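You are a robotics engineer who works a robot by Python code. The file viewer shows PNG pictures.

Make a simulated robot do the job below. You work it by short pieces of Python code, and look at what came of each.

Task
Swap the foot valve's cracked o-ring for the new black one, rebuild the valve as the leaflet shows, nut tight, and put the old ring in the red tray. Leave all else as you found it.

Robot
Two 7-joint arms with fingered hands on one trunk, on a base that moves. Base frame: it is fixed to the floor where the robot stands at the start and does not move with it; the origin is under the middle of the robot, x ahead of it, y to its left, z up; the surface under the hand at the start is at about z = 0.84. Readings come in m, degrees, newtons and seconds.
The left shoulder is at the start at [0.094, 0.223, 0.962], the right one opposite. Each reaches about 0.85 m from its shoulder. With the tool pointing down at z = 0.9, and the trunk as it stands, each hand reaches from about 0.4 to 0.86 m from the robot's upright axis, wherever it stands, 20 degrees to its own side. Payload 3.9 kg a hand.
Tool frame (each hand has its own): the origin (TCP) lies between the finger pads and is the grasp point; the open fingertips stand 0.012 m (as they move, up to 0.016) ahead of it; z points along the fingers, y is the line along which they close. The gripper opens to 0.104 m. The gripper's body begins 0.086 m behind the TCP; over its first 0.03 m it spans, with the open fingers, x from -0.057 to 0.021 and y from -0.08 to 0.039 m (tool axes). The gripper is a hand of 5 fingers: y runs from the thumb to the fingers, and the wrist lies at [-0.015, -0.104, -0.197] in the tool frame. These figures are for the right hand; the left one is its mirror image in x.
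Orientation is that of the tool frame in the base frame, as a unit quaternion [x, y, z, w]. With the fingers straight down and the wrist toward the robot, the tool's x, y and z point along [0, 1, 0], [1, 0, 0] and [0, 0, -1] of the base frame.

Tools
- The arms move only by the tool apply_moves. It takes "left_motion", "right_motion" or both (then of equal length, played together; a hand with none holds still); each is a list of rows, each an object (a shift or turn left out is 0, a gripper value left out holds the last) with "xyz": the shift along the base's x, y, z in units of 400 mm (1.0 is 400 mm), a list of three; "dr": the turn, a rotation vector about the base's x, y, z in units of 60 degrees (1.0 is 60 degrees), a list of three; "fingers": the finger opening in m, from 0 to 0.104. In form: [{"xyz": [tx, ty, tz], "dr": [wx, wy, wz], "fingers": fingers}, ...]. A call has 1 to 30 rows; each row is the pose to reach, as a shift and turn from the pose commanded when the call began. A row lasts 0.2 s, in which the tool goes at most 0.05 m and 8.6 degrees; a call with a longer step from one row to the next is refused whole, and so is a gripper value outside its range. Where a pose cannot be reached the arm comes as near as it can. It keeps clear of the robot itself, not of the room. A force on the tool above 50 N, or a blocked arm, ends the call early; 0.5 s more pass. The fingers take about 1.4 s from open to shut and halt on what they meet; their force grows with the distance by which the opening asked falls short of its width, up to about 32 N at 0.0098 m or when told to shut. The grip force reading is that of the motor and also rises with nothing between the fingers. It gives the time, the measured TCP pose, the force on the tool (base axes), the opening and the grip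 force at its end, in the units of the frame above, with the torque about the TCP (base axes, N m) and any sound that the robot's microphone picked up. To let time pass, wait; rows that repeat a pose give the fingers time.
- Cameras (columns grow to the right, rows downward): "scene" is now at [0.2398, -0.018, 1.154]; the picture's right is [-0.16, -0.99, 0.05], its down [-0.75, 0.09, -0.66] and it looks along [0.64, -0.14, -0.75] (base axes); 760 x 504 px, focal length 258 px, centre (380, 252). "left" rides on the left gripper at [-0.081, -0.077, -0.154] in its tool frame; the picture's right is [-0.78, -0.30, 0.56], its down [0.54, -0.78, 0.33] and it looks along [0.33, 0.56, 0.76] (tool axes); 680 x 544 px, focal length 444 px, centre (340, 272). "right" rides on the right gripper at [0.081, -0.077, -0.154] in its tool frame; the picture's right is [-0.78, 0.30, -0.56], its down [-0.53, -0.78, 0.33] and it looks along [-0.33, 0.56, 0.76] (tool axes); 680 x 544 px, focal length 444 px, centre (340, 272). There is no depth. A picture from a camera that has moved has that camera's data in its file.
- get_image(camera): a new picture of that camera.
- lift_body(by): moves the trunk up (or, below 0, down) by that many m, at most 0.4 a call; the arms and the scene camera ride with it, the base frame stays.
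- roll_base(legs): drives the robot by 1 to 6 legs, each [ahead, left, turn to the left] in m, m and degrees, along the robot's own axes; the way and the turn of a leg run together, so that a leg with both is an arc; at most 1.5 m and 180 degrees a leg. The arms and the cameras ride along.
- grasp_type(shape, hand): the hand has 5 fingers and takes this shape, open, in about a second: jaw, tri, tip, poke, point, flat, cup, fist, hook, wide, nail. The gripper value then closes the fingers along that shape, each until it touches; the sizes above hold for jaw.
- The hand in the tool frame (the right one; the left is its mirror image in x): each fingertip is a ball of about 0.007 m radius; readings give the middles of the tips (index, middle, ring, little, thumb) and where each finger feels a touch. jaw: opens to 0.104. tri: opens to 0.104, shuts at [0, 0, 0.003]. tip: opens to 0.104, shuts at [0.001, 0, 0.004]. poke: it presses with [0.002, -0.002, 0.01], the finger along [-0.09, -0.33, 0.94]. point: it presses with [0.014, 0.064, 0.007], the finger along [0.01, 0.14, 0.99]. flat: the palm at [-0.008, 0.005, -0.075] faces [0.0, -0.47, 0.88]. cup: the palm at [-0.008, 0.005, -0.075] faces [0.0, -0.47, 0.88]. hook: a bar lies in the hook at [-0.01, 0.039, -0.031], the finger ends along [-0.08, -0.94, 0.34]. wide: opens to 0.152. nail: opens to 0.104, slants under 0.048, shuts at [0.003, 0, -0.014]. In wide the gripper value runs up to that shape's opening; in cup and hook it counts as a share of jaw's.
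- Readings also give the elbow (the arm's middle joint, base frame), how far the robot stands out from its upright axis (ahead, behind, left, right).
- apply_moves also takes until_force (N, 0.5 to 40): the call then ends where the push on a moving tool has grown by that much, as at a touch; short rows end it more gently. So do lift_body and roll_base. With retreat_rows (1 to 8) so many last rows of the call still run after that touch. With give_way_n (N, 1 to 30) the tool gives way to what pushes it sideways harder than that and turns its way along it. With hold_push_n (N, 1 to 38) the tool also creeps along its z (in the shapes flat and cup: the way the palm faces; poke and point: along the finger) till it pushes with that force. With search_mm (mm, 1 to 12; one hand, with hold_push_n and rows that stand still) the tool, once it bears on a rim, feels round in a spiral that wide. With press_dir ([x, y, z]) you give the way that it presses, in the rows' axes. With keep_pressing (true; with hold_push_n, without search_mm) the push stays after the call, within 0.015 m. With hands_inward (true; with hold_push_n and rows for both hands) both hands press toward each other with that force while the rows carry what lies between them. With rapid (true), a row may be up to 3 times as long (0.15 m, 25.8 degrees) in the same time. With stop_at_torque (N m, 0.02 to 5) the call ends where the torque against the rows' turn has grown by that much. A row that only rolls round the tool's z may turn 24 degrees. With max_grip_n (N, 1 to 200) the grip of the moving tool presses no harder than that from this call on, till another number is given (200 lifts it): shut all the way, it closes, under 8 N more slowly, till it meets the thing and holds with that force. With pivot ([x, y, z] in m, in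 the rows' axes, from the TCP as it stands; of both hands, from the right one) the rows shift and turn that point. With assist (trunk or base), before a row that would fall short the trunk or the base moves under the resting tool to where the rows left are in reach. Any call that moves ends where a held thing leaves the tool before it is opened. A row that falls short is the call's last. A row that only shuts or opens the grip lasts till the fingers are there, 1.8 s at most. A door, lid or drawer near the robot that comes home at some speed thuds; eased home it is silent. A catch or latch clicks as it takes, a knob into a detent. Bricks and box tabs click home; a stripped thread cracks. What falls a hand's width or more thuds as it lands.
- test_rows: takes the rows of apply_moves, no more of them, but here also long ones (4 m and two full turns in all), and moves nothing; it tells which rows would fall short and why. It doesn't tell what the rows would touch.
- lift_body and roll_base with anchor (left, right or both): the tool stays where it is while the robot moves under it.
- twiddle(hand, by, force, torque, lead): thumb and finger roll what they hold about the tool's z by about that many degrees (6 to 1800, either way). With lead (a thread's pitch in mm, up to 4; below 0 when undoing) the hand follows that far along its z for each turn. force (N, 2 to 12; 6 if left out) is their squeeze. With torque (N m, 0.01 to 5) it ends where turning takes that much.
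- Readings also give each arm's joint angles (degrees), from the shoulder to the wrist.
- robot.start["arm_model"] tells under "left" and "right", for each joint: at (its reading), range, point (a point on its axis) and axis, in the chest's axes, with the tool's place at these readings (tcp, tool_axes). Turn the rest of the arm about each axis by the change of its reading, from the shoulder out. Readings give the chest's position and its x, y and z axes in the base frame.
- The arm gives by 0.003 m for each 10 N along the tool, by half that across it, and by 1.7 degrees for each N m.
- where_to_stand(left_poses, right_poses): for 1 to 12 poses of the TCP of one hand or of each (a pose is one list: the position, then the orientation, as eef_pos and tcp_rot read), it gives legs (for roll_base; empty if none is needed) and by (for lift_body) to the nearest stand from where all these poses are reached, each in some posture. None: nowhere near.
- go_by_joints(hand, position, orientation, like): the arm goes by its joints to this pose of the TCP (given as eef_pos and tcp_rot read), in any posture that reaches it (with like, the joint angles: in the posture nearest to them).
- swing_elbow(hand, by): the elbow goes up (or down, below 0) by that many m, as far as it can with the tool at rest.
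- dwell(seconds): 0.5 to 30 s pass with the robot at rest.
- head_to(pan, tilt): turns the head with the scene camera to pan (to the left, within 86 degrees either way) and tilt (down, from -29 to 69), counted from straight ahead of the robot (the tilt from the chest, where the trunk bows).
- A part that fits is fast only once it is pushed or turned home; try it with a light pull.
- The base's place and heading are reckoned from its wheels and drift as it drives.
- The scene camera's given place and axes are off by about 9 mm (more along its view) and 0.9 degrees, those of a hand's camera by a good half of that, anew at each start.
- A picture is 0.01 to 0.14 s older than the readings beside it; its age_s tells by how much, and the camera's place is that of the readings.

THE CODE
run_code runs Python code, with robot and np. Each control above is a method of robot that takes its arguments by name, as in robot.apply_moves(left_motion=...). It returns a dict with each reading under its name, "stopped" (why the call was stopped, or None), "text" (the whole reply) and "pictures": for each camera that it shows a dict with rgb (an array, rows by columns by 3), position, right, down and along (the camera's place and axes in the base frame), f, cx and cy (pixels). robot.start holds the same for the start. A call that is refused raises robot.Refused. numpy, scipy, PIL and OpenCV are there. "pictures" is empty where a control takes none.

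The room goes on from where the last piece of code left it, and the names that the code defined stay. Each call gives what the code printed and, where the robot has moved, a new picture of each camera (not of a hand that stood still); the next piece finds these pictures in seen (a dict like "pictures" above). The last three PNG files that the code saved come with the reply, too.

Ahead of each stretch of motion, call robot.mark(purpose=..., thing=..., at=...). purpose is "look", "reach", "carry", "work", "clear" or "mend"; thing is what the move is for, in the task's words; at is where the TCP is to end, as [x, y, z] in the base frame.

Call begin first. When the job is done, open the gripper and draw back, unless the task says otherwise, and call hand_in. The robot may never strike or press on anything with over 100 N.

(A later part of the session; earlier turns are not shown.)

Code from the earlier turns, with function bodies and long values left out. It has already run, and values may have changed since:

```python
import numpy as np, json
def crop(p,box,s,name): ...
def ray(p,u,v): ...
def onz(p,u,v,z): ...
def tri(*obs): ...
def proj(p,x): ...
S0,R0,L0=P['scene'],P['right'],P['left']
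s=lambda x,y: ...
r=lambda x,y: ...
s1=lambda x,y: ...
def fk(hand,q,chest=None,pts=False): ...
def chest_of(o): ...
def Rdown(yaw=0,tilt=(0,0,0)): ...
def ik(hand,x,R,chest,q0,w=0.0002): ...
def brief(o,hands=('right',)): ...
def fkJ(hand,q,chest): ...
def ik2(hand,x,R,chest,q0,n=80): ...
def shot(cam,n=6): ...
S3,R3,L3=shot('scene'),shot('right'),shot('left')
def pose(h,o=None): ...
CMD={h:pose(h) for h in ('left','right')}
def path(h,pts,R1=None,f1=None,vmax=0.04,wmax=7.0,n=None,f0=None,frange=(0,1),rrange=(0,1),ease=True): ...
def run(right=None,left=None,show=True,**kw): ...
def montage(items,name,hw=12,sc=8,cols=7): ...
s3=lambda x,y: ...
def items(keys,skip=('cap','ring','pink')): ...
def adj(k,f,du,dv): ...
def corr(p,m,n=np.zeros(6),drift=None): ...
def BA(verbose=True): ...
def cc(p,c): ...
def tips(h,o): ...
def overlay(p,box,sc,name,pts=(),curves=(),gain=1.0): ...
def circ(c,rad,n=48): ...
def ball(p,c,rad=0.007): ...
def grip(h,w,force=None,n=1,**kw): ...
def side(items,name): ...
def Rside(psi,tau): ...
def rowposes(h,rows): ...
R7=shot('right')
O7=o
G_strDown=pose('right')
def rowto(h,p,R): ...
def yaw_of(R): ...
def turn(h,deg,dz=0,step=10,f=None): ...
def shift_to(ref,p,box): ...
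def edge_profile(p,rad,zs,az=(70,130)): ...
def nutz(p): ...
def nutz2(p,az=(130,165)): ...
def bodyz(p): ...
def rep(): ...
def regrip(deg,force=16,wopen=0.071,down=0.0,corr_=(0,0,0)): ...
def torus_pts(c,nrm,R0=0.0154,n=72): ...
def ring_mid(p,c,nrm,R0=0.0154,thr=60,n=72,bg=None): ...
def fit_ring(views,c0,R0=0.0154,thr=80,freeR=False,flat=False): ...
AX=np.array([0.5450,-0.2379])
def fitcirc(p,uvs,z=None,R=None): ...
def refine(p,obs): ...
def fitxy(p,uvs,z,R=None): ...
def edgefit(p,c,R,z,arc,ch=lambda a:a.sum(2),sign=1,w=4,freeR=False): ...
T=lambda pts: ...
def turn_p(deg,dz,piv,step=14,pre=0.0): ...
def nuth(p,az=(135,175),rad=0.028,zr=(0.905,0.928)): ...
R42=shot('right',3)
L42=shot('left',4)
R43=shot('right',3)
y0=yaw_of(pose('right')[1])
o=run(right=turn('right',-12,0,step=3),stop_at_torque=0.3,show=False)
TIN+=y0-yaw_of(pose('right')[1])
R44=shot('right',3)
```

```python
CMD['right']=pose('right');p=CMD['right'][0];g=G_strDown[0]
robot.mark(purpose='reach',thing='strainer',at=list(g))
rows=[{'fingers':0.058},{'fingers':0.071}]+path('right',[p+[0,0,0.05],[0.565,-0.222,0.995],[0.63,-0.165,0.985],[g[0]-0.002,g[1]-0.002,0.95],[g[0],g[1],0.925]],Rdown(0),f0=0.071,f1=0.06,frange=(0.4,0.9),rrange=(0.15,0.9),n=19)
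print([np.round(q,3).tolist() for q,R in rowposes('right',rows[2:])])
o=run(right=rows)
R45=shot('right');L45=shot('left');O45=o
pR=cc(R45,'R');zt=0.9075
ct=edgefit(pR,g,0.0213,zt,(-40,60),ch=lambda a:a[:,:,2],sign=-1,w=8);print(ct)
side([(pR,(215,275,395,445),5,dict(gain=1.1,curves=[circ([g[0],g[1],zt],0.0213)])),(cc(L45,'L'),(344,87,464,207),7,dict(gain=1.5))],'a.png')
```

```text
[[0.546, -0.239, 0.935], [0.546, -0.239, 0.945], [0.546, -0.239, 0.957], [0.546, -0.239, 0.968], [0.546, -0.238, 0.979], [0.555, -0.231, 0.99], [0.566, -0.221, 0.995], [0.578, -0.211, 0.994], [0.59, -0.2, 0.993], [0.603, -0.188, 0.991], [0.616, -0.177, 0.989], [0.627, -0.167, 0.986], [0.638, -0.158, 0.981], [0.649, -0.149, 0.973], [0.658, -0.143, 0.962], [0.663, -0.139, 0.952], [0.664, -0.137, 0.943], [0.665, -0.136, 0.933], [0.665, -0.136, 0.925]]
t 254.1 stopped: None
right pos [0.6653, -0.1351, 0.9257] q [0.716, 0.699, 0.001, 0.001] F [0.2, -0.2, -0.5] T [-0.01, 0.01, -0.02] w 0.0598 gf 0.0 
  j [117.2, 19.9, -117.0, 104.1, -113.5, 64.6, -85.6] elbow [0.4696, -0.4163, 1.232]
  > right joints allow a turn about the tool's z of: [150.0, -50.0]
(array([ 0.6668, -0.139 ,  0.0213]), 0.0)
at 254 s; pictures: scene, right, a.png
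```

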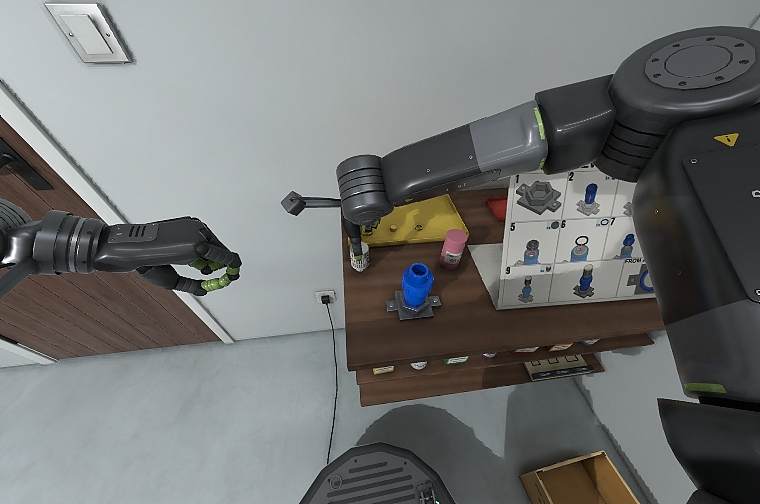

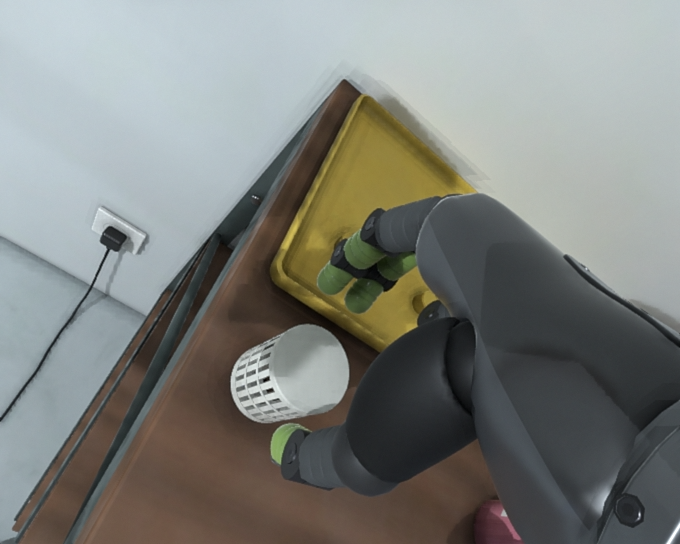

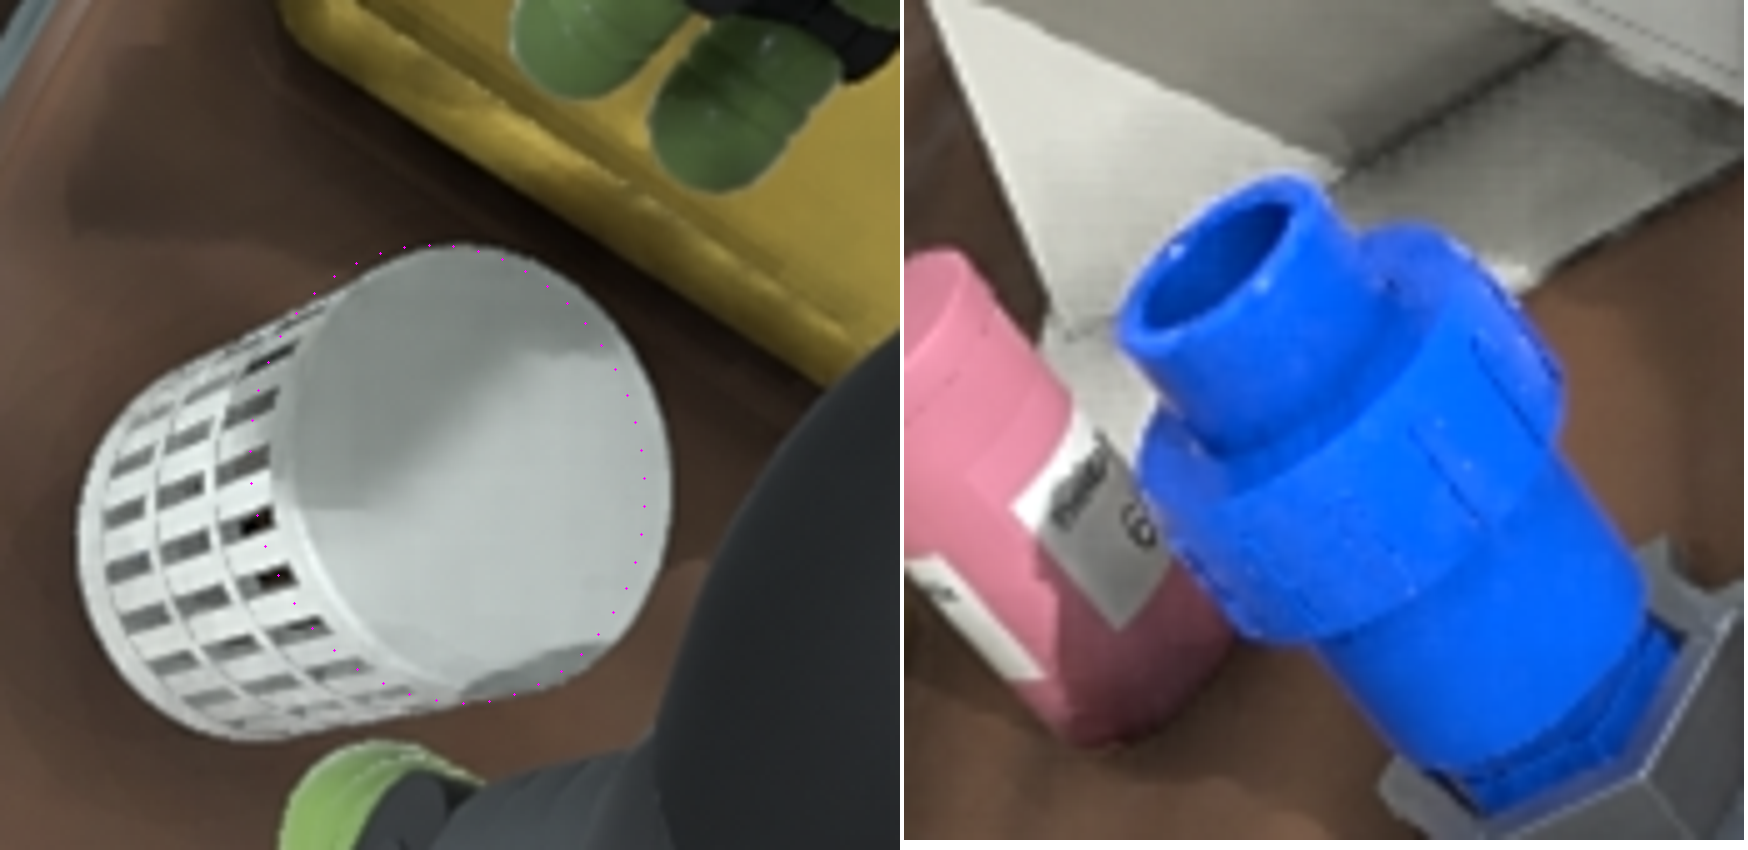

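```python
CMD['right']=pose('right')
g=np.array([0.6664,-0.1383,0.8906])
o=run(right=path('right',[g+[0,0,0.018],g],Rdown(0),n=5))
o=run(right=[{'fingers':0.0}]*2,max_grip_n=24)
robot.mark(purpose='carry',thing='strainer',at=[*AX,0.990])
p=CMD['right'][0]
rows=path('right',[p+[0,0,0.05],[0.645,-0.155,1.0],[0.59,-0.20,1.033],[0.549,-0.234,1.03],[0.5448,-0.2378,1.016]],Rdown(0),n=14)
print([np.round(q,3).tolist() for q,R in rowposes('right',rows)])
o=run(right=rows)
R46=shot('right');L46=shot('left');O46=o
pR=cc(R46,'R');pt=pose('right')[0]
cv=[circ([pt[0],pt[1],pt[2]+0.0175],0.0213),circ([pt[0],pt[1],pt[2]-0.031],0.0213),circ([*AX,0.9585],0.0163),circ([*AX,0.936],0.027)]
side([(pR,(200,275,400,445),4.5,dict(gain=1.1,curves=cv)),(cc(L46,'L'),(324,57,434,167),8,dict(gain=1.3,curves=[circ([*AX,0.9585],0.0125),circ([*AX,pt[2]-0.049],0.012)]))],'a.png')
```

```text
t 255.5 stopped: None
right pos [0.665, -0.1382, 0.8905] q [0.709, 0.705, -0.002, 0.001] F [0.4, -0.5, 0.5] T [0.0, 0.0, -0.03] w 0.0598 gf 0.0 
  j [113.4, 19.7, -119.0, 103.7, -118.3, 62.5, -84.0] elbow [0.4769, -0.4135, 1.2127]
  > right joints allow a turn about the tool's z of: [300.0, -50.0]
t 257.2 stopped: None
right pos [0.6649, -0.1383, 0.8907] q [0.709, 0.705, -0.002, 0.001] F [0.1, -0.4, -0.2] T [-0.02, -0.01, -0.01] w 0.0352 gf 22.3 
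  j [113.4, 19.7, -119.0, 103.8, -118.3, 62.6, -84.0] elbow [0.4769, -0.4135, 1.2127]
  > right_touch: [[0.007, 0.0193, 0.004], [-0.0084, 0.0199, 0.0041], -, -, [0.0001, -0.021, 0.0029]]
  > right joints allow a turn about the tool's z of: [300.0, -50.0]
[[0.666, -0.138, 0.902], [0.666, -0.138, 0.917], [0.666, -0.138, 0.934], [0.665, -0.139, 0.954], [0.658, -0.145, 0.976], [0.648, -0.152, 0.995], [0.637, -0.162, 1.009], [0.62, -0.175, 1.022], [0.603, -0.19, 1.031], [0.586, -0.203, 1.033], [0.569, -0.218, 1.032], [0.555, -0.229, 1.031], [0.548, -0.235, 1.028], [0.545, -0.238, 1.016]]
t 260.5 stopped: None
right pos [0.5453, -0.2382, 1.0166] q [0.709, 0.705, -0.001, 0.002] F [-0.1, 1.2, -0.2] T [0.01, 0.01, -0.01] w 0.0313 gf 24.0 
  j [135.6, 45.1, -112.7, 133.3, -102.3, 74.0, -90.2] elbow [0.3668, -0.541, 1.2716]
  > right_touch: [[0.006, 0.0177, 0.0043], [-0.0084, 0.0191, 0.0037], -, -, [-0.0011, -0.0228, 0.0034]]
  > right joints allow a turn about the tool's z of: [300.0, -50.0]
at 260 s; pictures: scene, right, a.png
```

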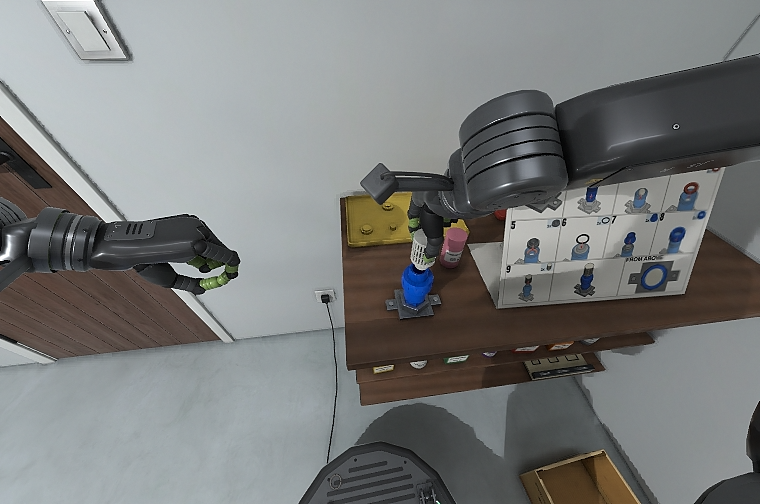

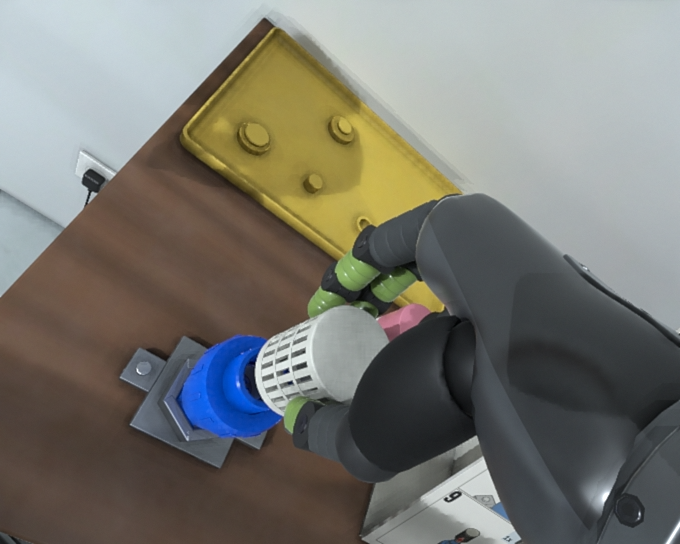

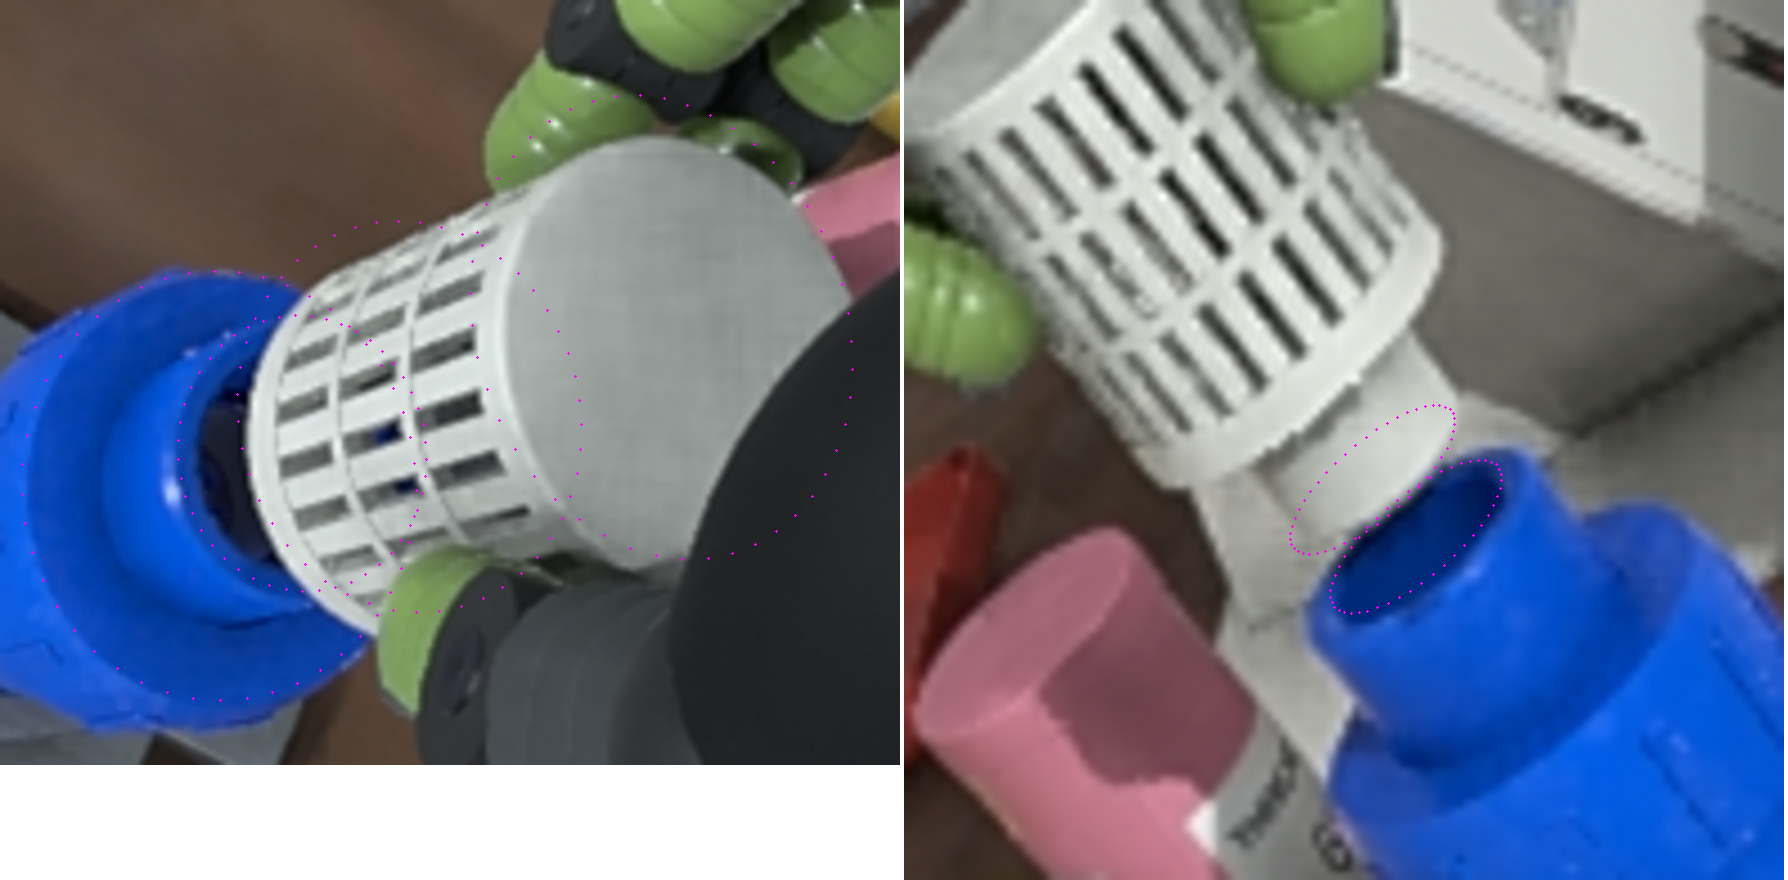

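```python
T=lambda pts:[(200+x/4.5,275+y/4.5) for x,y in pts]
print('strainer bottom',fitxy(pR,T([(247,450),(258,375),(300,303),(262,525),(305,590),(370,633)]),pt[2]-0.0312,0.0213))
print('strainer top',fitxy(pR,T([(560,168),(660,137),(760,172),(820,240),(850,300)]),pt[2]+0.0175,0.0213))
print('tail hole',fitxy(pR,T([(198,460),(208,410),(240,365),(212,510),(245,550),(280,565)]),0.9585,0.0125))
print('nut top',fitxy(pR,T([(28,480),(60,370),(130,300),(220,272),(55,600),(130,680),(230,705),(330,670)]),0.9362))
pL=cc(L46,'L');TL=lambda x,y:(324+(x-904)/8,57+y/8)
print('L hole',onz(pL,*TL(1420,541),0.9585),'L spigot',fitxy(pL,[TL(*q) for q in ((1462,410),(1455,445),(1420,485),(1360,535),(1315,552),(1297,540))],pt[2]-0.0495,0.012))
p7=cc(R7,'R');z7=pose('right',O7)[0];print(z7)
side([(pR,(200,275,400,445),4.5,dict(gain=1.1)),(p7,(200,275,400,445),4.5,dict(gain=1.1))],'a.png')
```

```text
strainer bottom (array([ 0.5426, -0.2408,  0.02  ]), 0.00028)
strainer top (array([ 0.5426, -0.2412,  0.02  ]), 0.00023)
tail hole (array([ 0.5437, -0.2369,  0.02  ]), 0.00034)
nut top (array([ 0.5449, -0.2386,  0.0271]), 0.00025)
L hole [ 0.5442 -0.236   0.9585] L spigot (array([ 0.5445, -0.2392,  0.02  ]), 0.0006)
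[ 0.5448 -0.2378  0.99  ]
at 260 s; pictures: a.png
```

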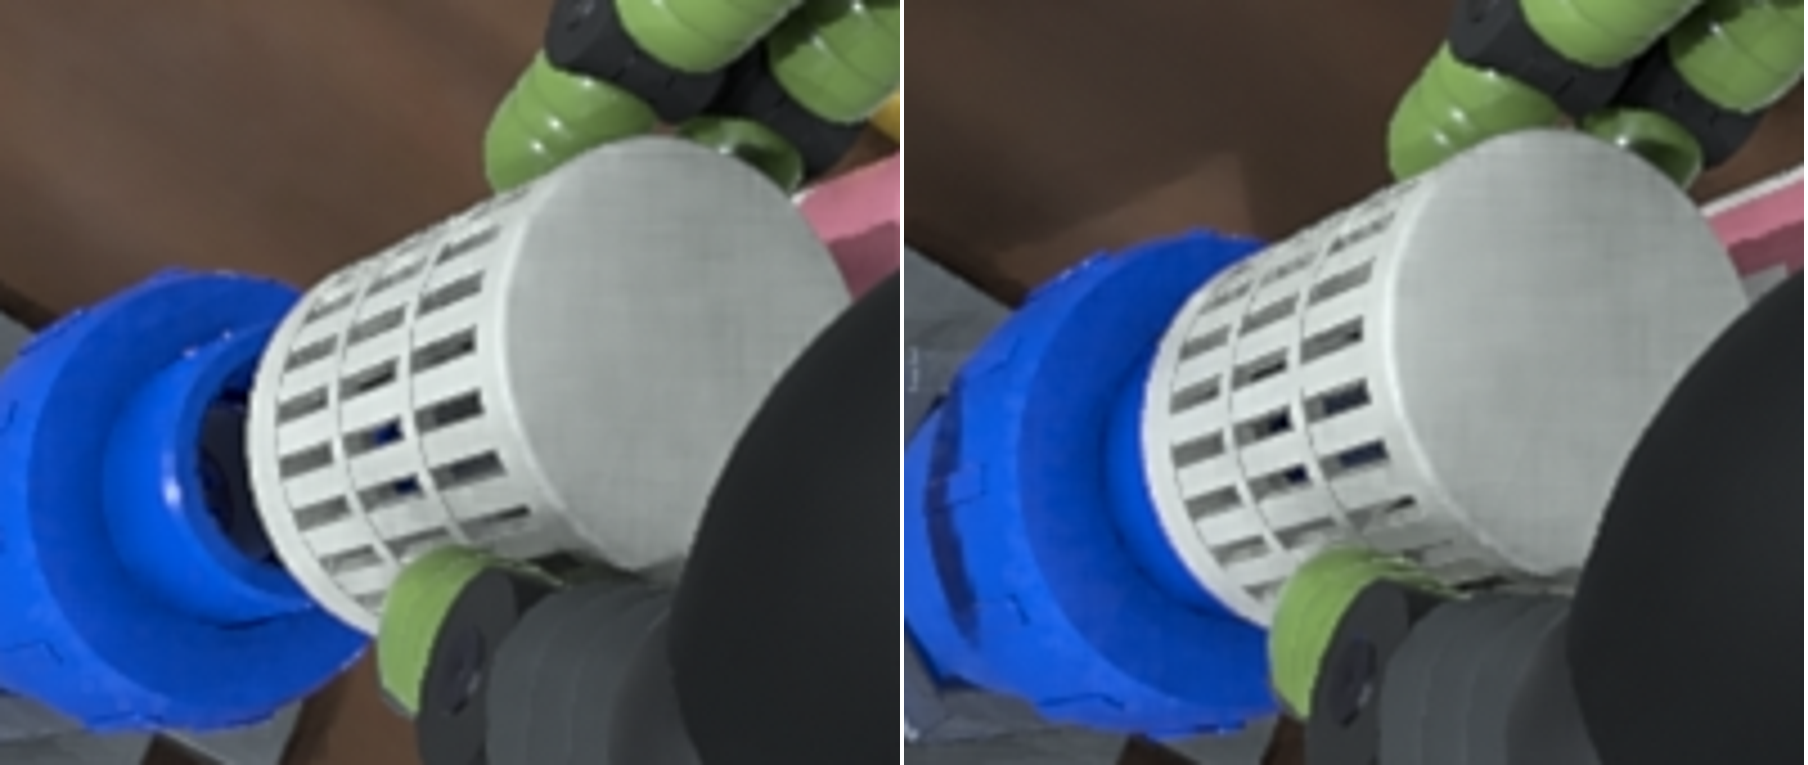

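```python
T7=lambda pts:[(200+(x-904)/4.5,275+y/4.5) for x,y in pts]
for nm,p_,z_,c0 in (('now',pR,pt[2],[0.5426,-0.241]),('seated',p7,z7[2],[0.543,-0.24])):
    a=edgefit(p_,c0,0.0213,z_-0.0312,(75,185),ch=lambda a:a[:,:,0],sign=-1,w=4)
    b=edgefit(p_,AX,0.0271,0.9362,(20,75),ch=lambda a:a[:,:,2],sign=-1,w=5)
    print(nm,a,b,(a[0]-b[0])[:2])
print('nut top seated',fitxy(p7,T7([(1020,450),(1050,340),(1120,265),(1215,233),(1050,580),(1130,665),(1230,695)]),0.9362,0.0271))
print('nut top now',fitxy(pR,T([(28,480),(60,370),(130,300),(220,272),(55,600),(130,680),(230,705),(330,670)]),0.9362,0.0271))
```

```text
now (array([ 0.5427, -0.2407,  0.0213]), 8e-05) (array([ 0.5439, -0.2359,  0.0271]), 0.00027) [-0.0012 -0.0048]
seated (array([ 0.5448, -0.2398,  0.0213]), 3e-05) (array([ 0.5434, -0.2354,  0.0271]), 0.00034) [ 0.0014 -0.0045]
nut top seated (array([ 0.5466, -0.2403,  0.02  ]), 0.00023)
nut top now (array([ 0.5449, -0.2387,  0.02  ]), 0.00025)
at 260 s; pictures: none, as the robot has not moved
```

```python
robot.mark(purpose='work',thing='strainer',at=[*AX,0.989])
d=np.array([0.0008,0.002,0])
rows=[{'xyz':list((d+[0,0,-z])/0.4)} for z in (0.003,0.006,0.009,0.012,0.015,0.018,0.021,0.024,0.027)]
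o=run(right=rows,until_force=5)
R47=shot('right',3);L47=shot('left',4)
side([(R47,(200,275,400,445),4.5,dict(gain=1.1)),(L47,(324,57,434,167),8,dict(gain=1.3))],'a.png')
```

```text
t 262.6 stopped: None
right pos [0.5444, -0.2367, 0.9891] q [0.709, 0.705, 0.0, 0.001] F [0.0, -0.5, 2.9] T [-0.03, -0.03, 0.0] w 0.0313 gf 24.0 
  j [132.3, 44.1, -115.3, 134.8, -108.0, 72.7, -86.3] elbow [0.3813, -0.5378, 1.2633]
  > right_touch: [[0.0062, 0.0182, 0.0044], [-0.0088, 0.019, 0.0037], -, -, [-0.0006, -0.0223, 0.0034]]
  > right joints allow a turn about the tool's z of: [300.0, -50.0]
at 263 s; pictures: scene, right, a.png
```

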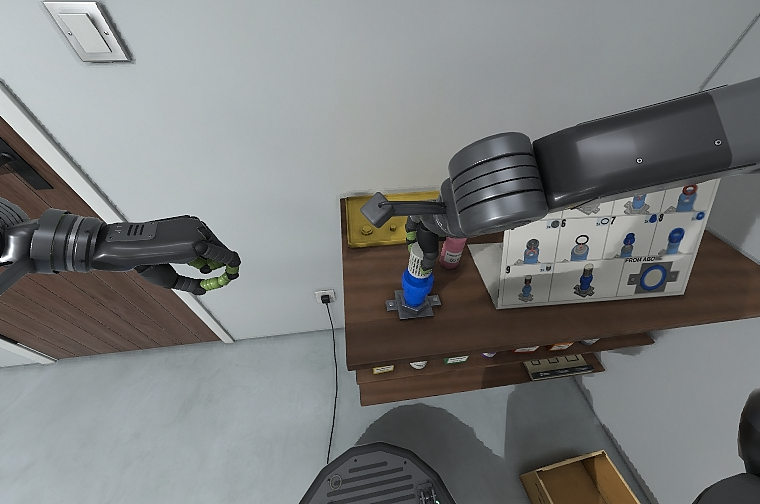

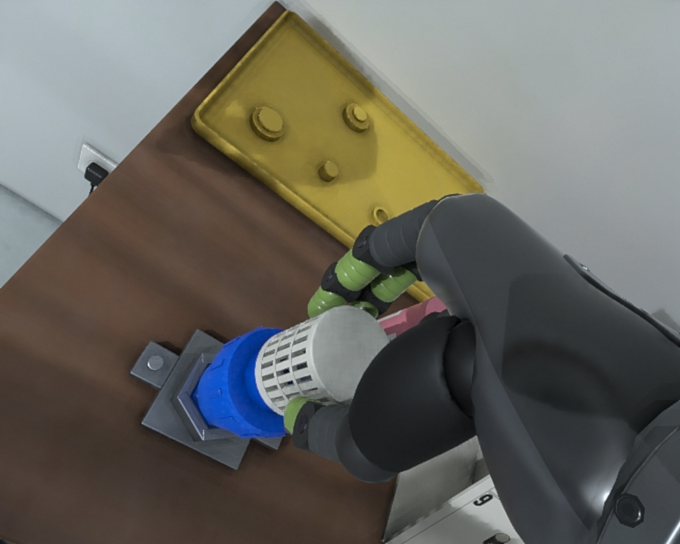

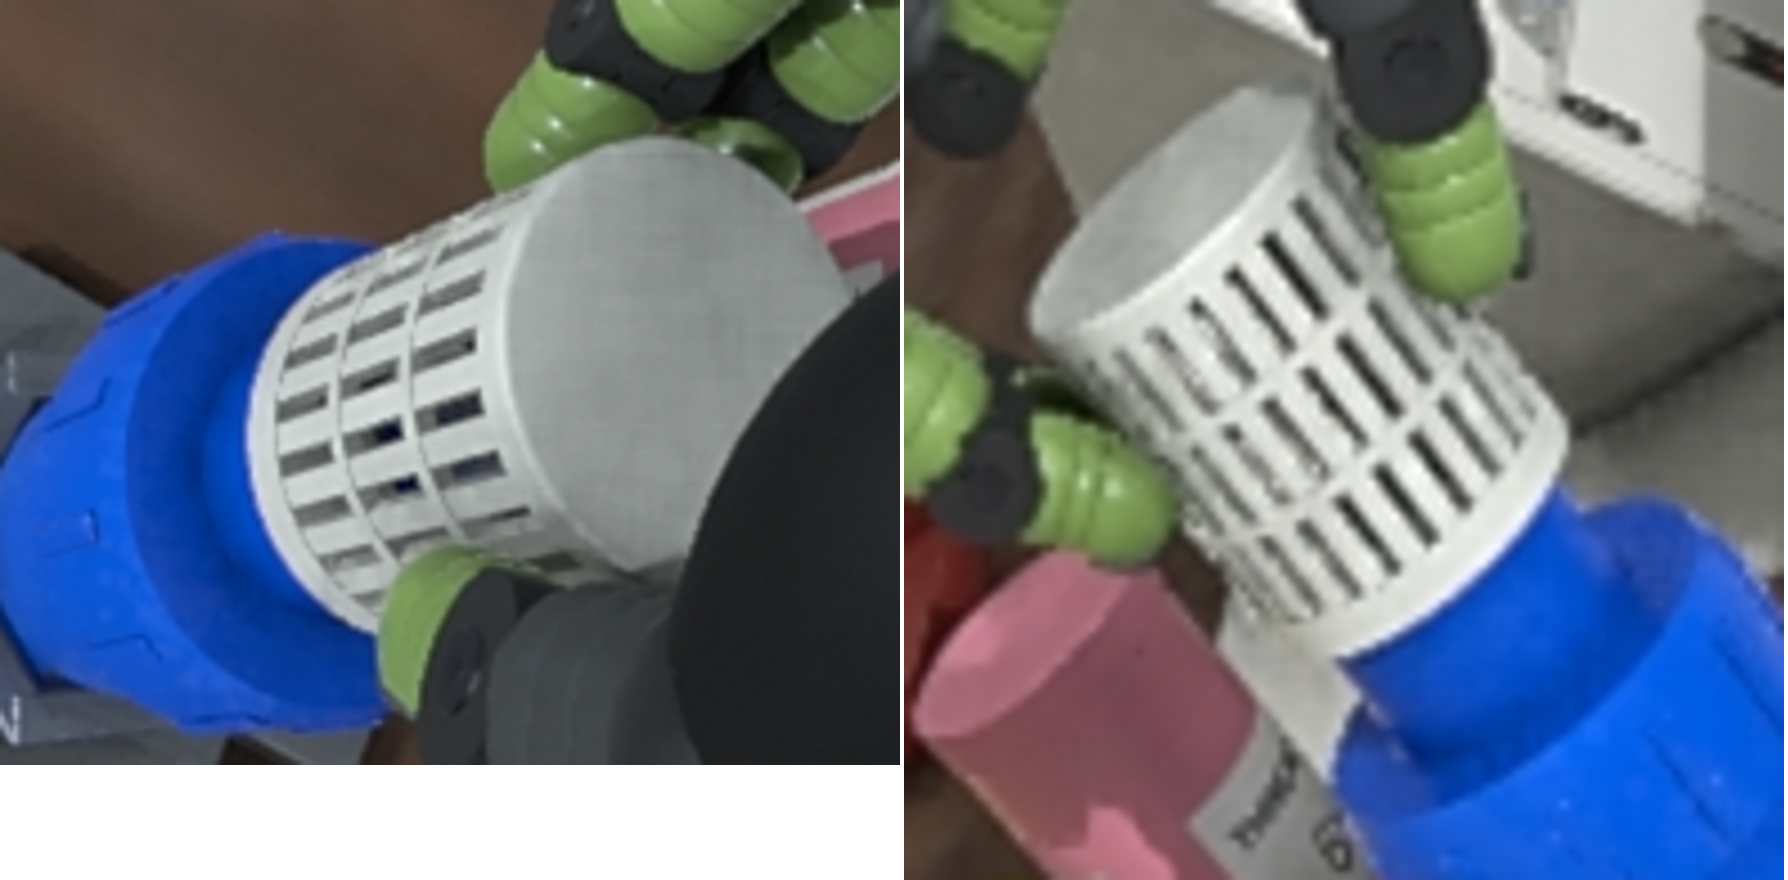

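```python
rows=[{'xyz':[0,0,-z/0.4]} for z in (0.0015,0.003,0.0045,0.006,0.0075,0.009)]
o=run(right=rows,until_force=14)
R48=shot('right',3);L48=shot('left',4)
side([(R48,(200,275,400,445),4.5,dict(gain=1.1)),(L48,(324,57,434,167),8,dict(gain=1.3))],'a.png')
```

```text
t 264.5 stopped: stopped in row 6 (right hand): the force on the tool changed by as much as was asked; the commanded pose now lies on the row's line, as far along as the tool got
right pos [0.5446, -0.2349, 0.9896] q [0.708, 0.706, -0.002, 0.0] F [0.1, 0.0, 4.3] T [-0.03, 0.0, -0.03] w 0.0314 gf 24.3 
  j [131.9, 43.9, -115.0, 134.3, -107.8, 72.7, -86.6] elbow [0.3797, -0.5366, 1.2623]
  > right_touch: [[0.0065, 0.0165, 0.0034], [-0.0089, 0.0184, 0.0037], -, -, [-0.0008, -0.0223, 0.0021]]
  > right joints allow a turn about the tool's z of: [290.0, -50.0]
  > heard: snap
  > stopped in row 6 (right hand): the force on the tool changed by as much as was asked; the commanded pose now lies on the row's line, as far along as the tool got
at 265 s; pictures: scene, a.png
```

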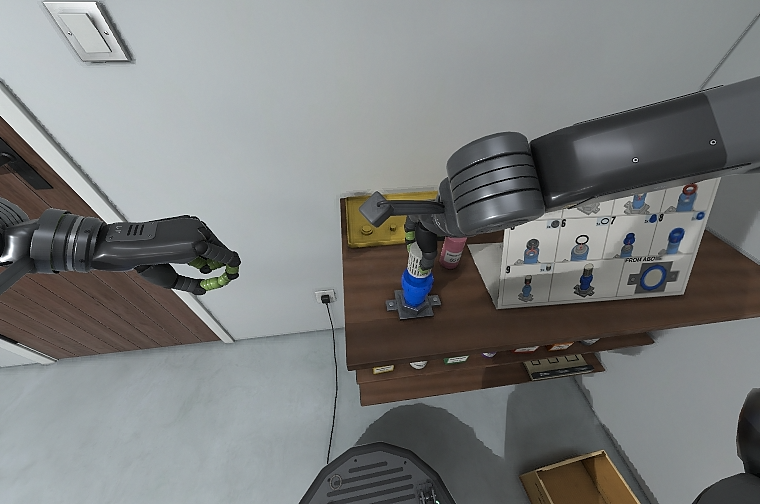

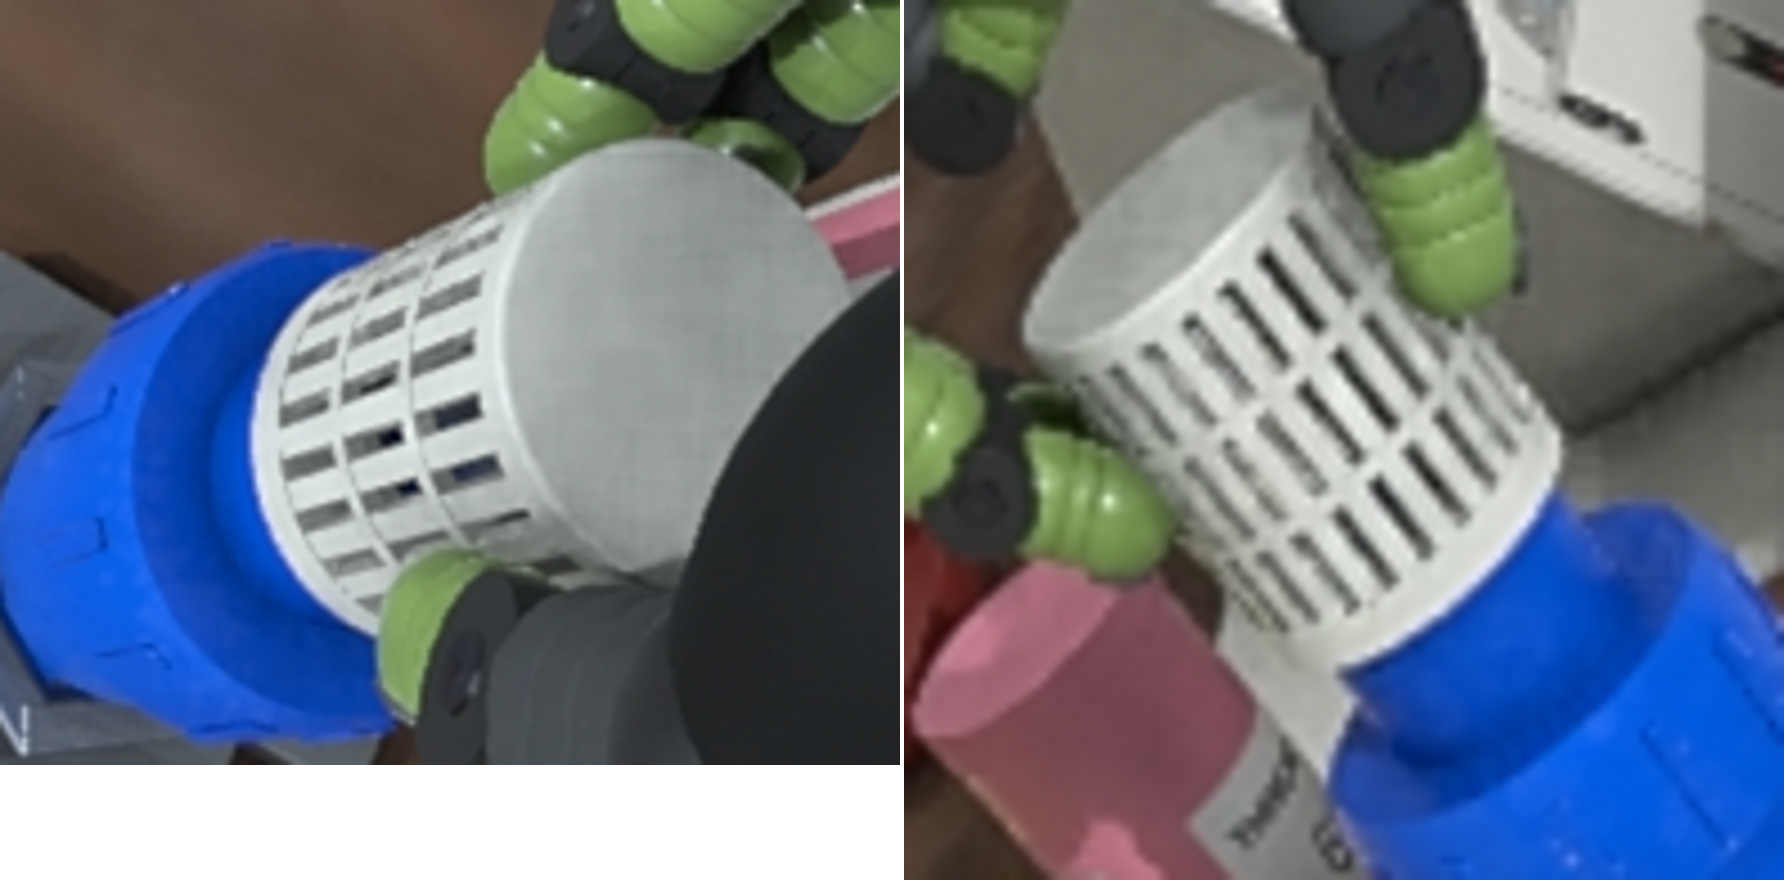

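```python
o=run(right=[{'xyz':[0,0,z/0.4]} for z in (0.002,0.004,0.006)],until_force=5)
L49=shot('left',4)
side([(L48,(344,87,474,227),6,dict(gain=1.4)),(L49,(344,87,474,227),6,dict(gain=1.4))],'a.png')
```

```text
t 265.6 stopped: None
right pos [0.5442, -0.2362, 0.9927] q [0.709, 0.706, -0.003, 0.0] F [-0.1, 0.5, -1.3] T [0.03, -0.04, -0.01] w 0.0301 gf 23.8 
  j [132.4, 44.3, -114.6, 134.4, -107.1, 72.9, -87.1] elbow [0.3777, -0.5388, 1.2654]
  > right_touch: [[0.0068, 0.0168, 0.004], [-0.0058, 0.0194, 0.0043], -, -, [-0.0014, -0.0217, 0.0023]]
  > right joints allow a turn about the tool's z of: [300.0, -50.0]
at 266 s; pictures: scene, right, a.png
```

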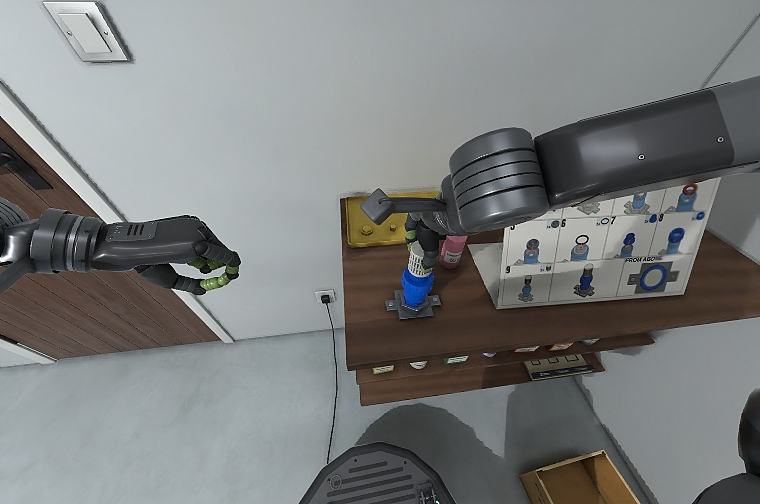

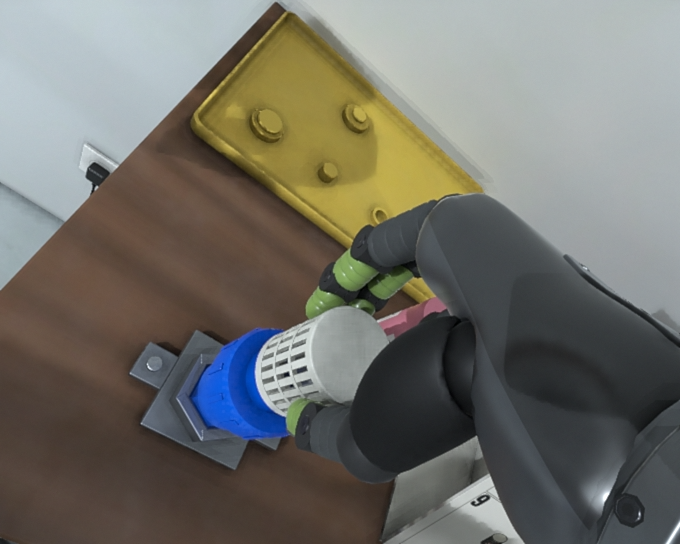

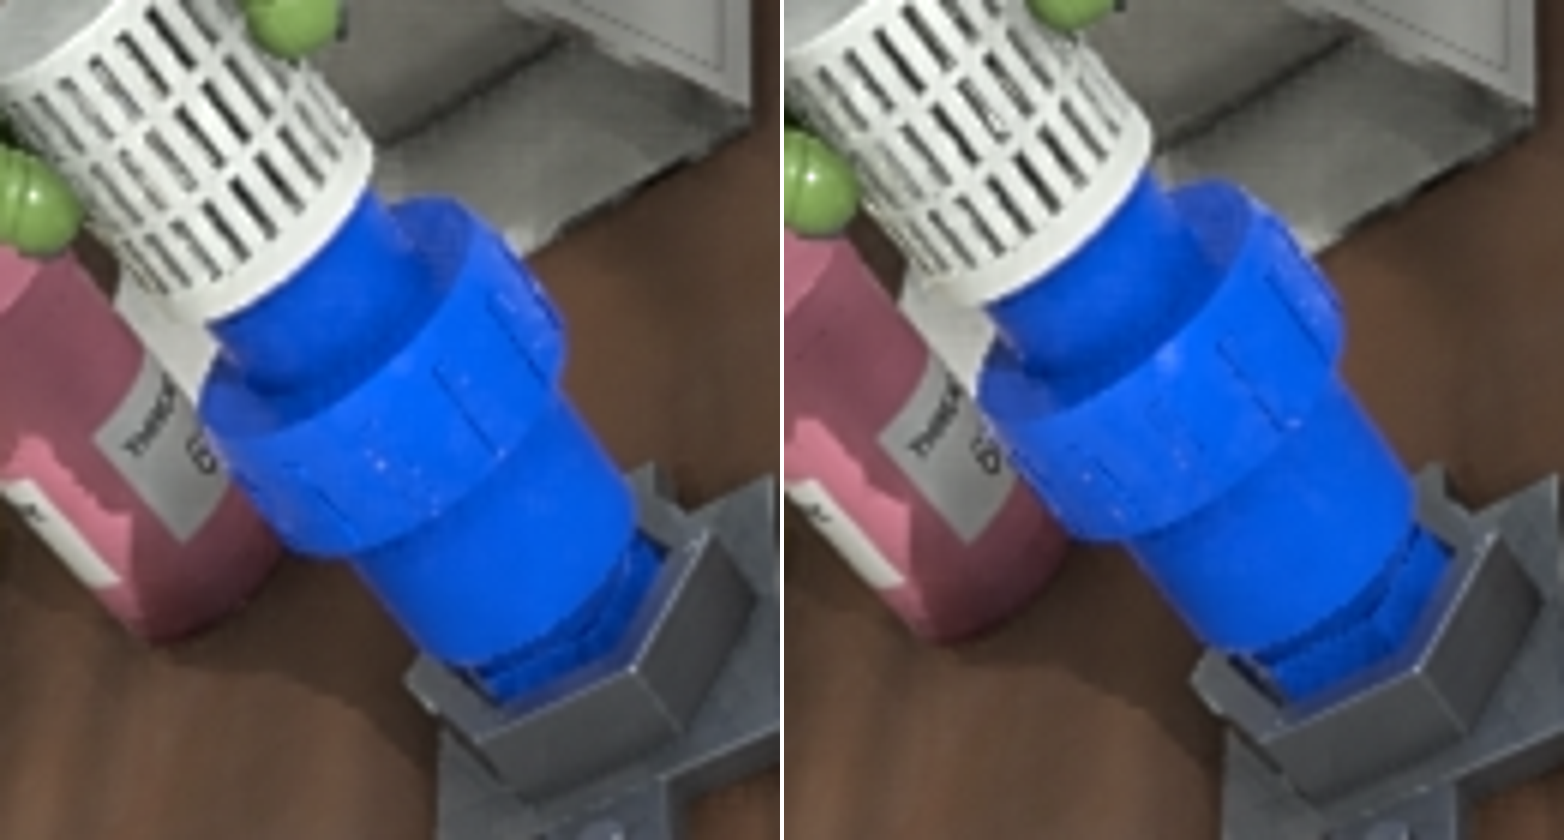

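```python
S49=shot('scene',12);pS=cc(S49,'S');p0=cc(S0,'S');p3=cc(S3,'S')
print(pS['position'],p0['position'],p3['position'])
side([(pS,(295,435,455,504),10,dict(gain=1.8))],'a.png')
side([(p0,(295,455,455,504),10,dict(gain=1.8))],'b.png')
side([(p3,(295,435,455,504),10,dict(gain=1.8))],'c.png')
```

```text
[ 0.2632 -0.1179  1.314 ] [ 0.2362 -0.0208  1.1454] [ 0.2597 -0.1203  1.3246]
at 266 s; pictures: a.png, b.png, c.png
```

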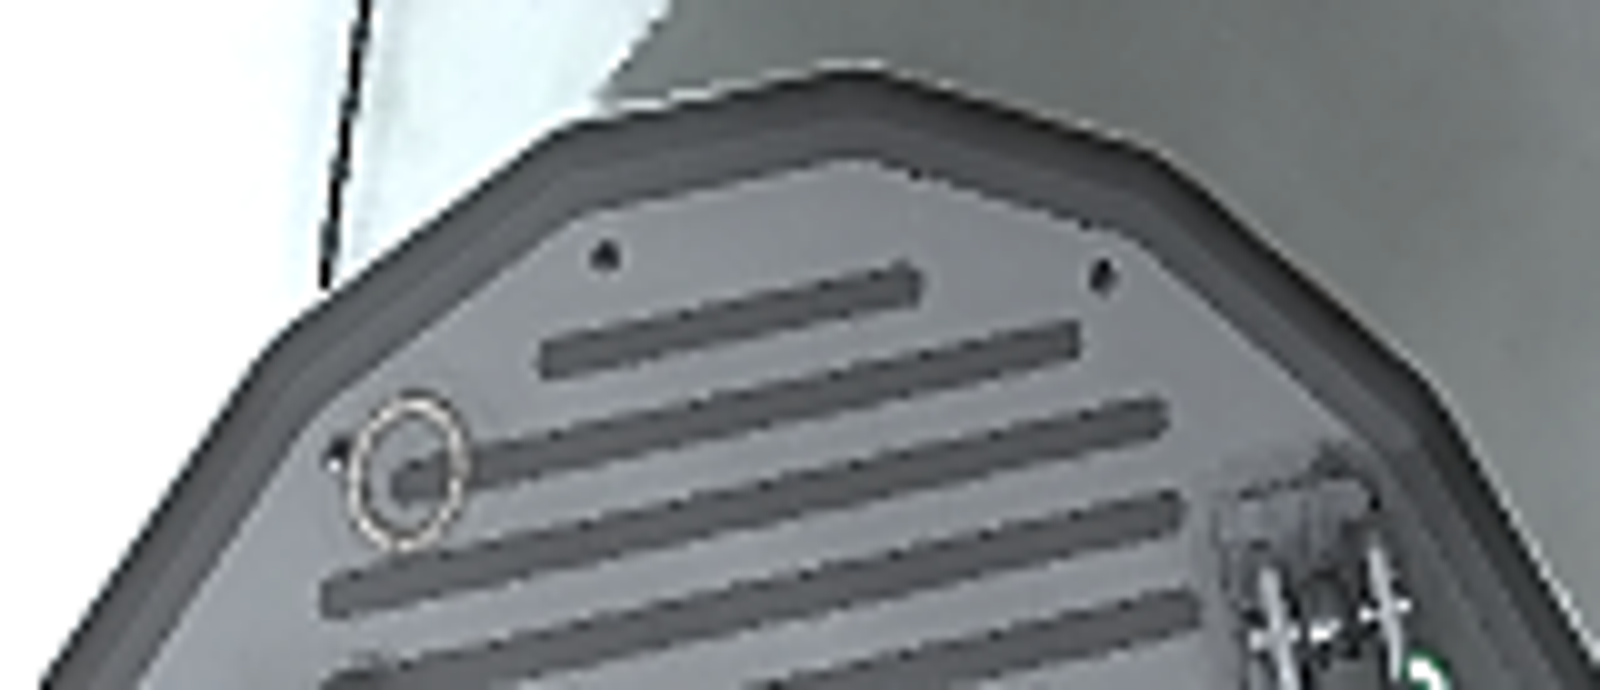

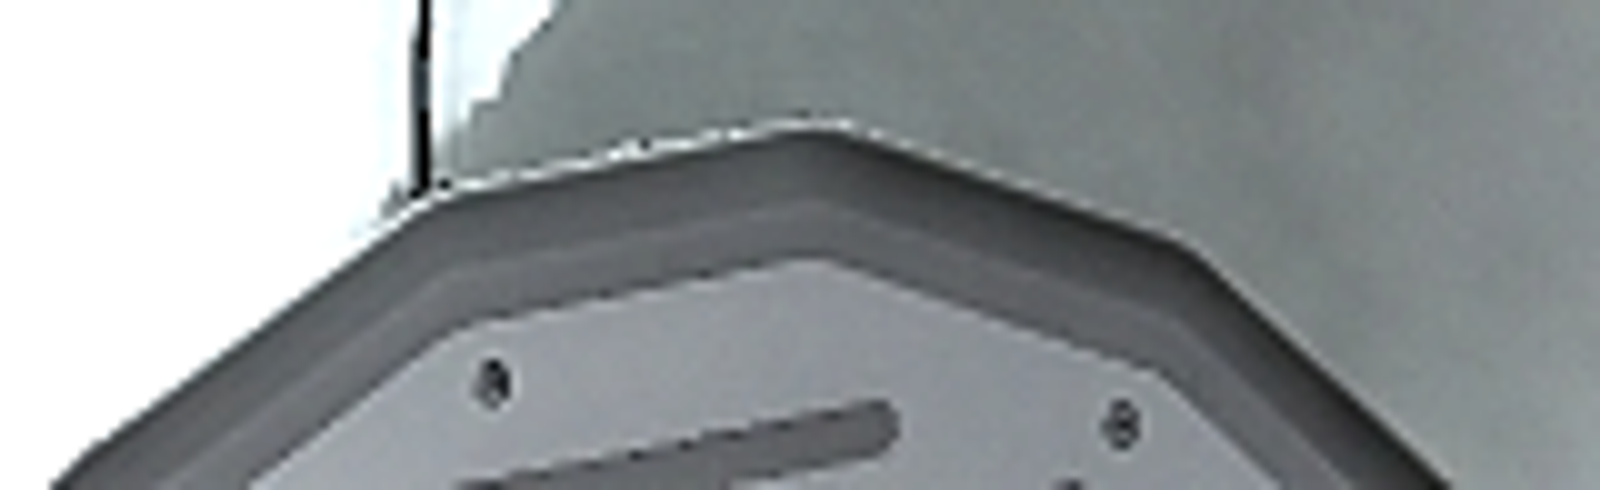

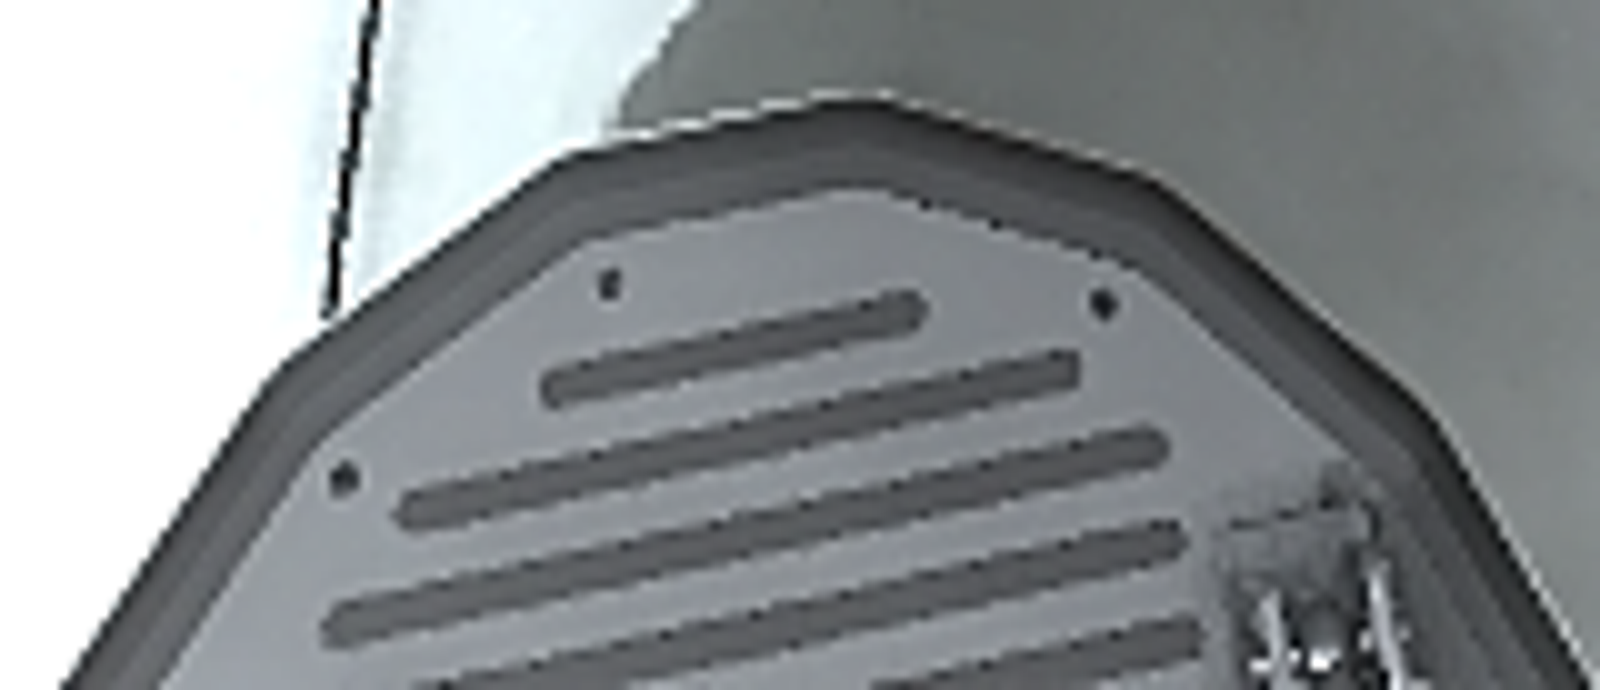

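```python
robot.mark(purpose='clear',thing='foot valve',at=[0.5446,-0.2355,0.989])
p,R=CMD['right']
o=run(right=path('right',[[p[0],p[1]-0.0005,0.9865]],n=4,ease=False),until_force=3)
```

```text
t 267.0 stopped: stopped in row 4 (right hand): the force on the tool changed by as much as was asked; the commanded pose now lies on the row's line, as far along as the tool got
right pos [0.5448, -0.2368, 0.9905] q [0.708, 0.706, -0.002, 0.0] F [0.4, -1.0, -0.1] T [0.01, -0.03, -0.01] w 0.0301 gf 23.9 
  j [131.9, 44.4, -114.7, 134.6, -107.8, 72.9, -86.8] elbow [0.38, -0.5376, 1.2623]
  > right_touch: [[0.0079, 0.0171, 0.0043], [-0.0072, 0.0191, 0.0038], -, -, [-0.0007, -0.0218, 0.0024]]
  > right joints allow a turn about the tool's z of: [300.0, -50.0]
  > stopped in row 4 (right hand): the force on the tool changed by as much as was asked; the commanded pose now lies on the row's line, as far along as the tool got
at 267 s; pictures: scene, right
```

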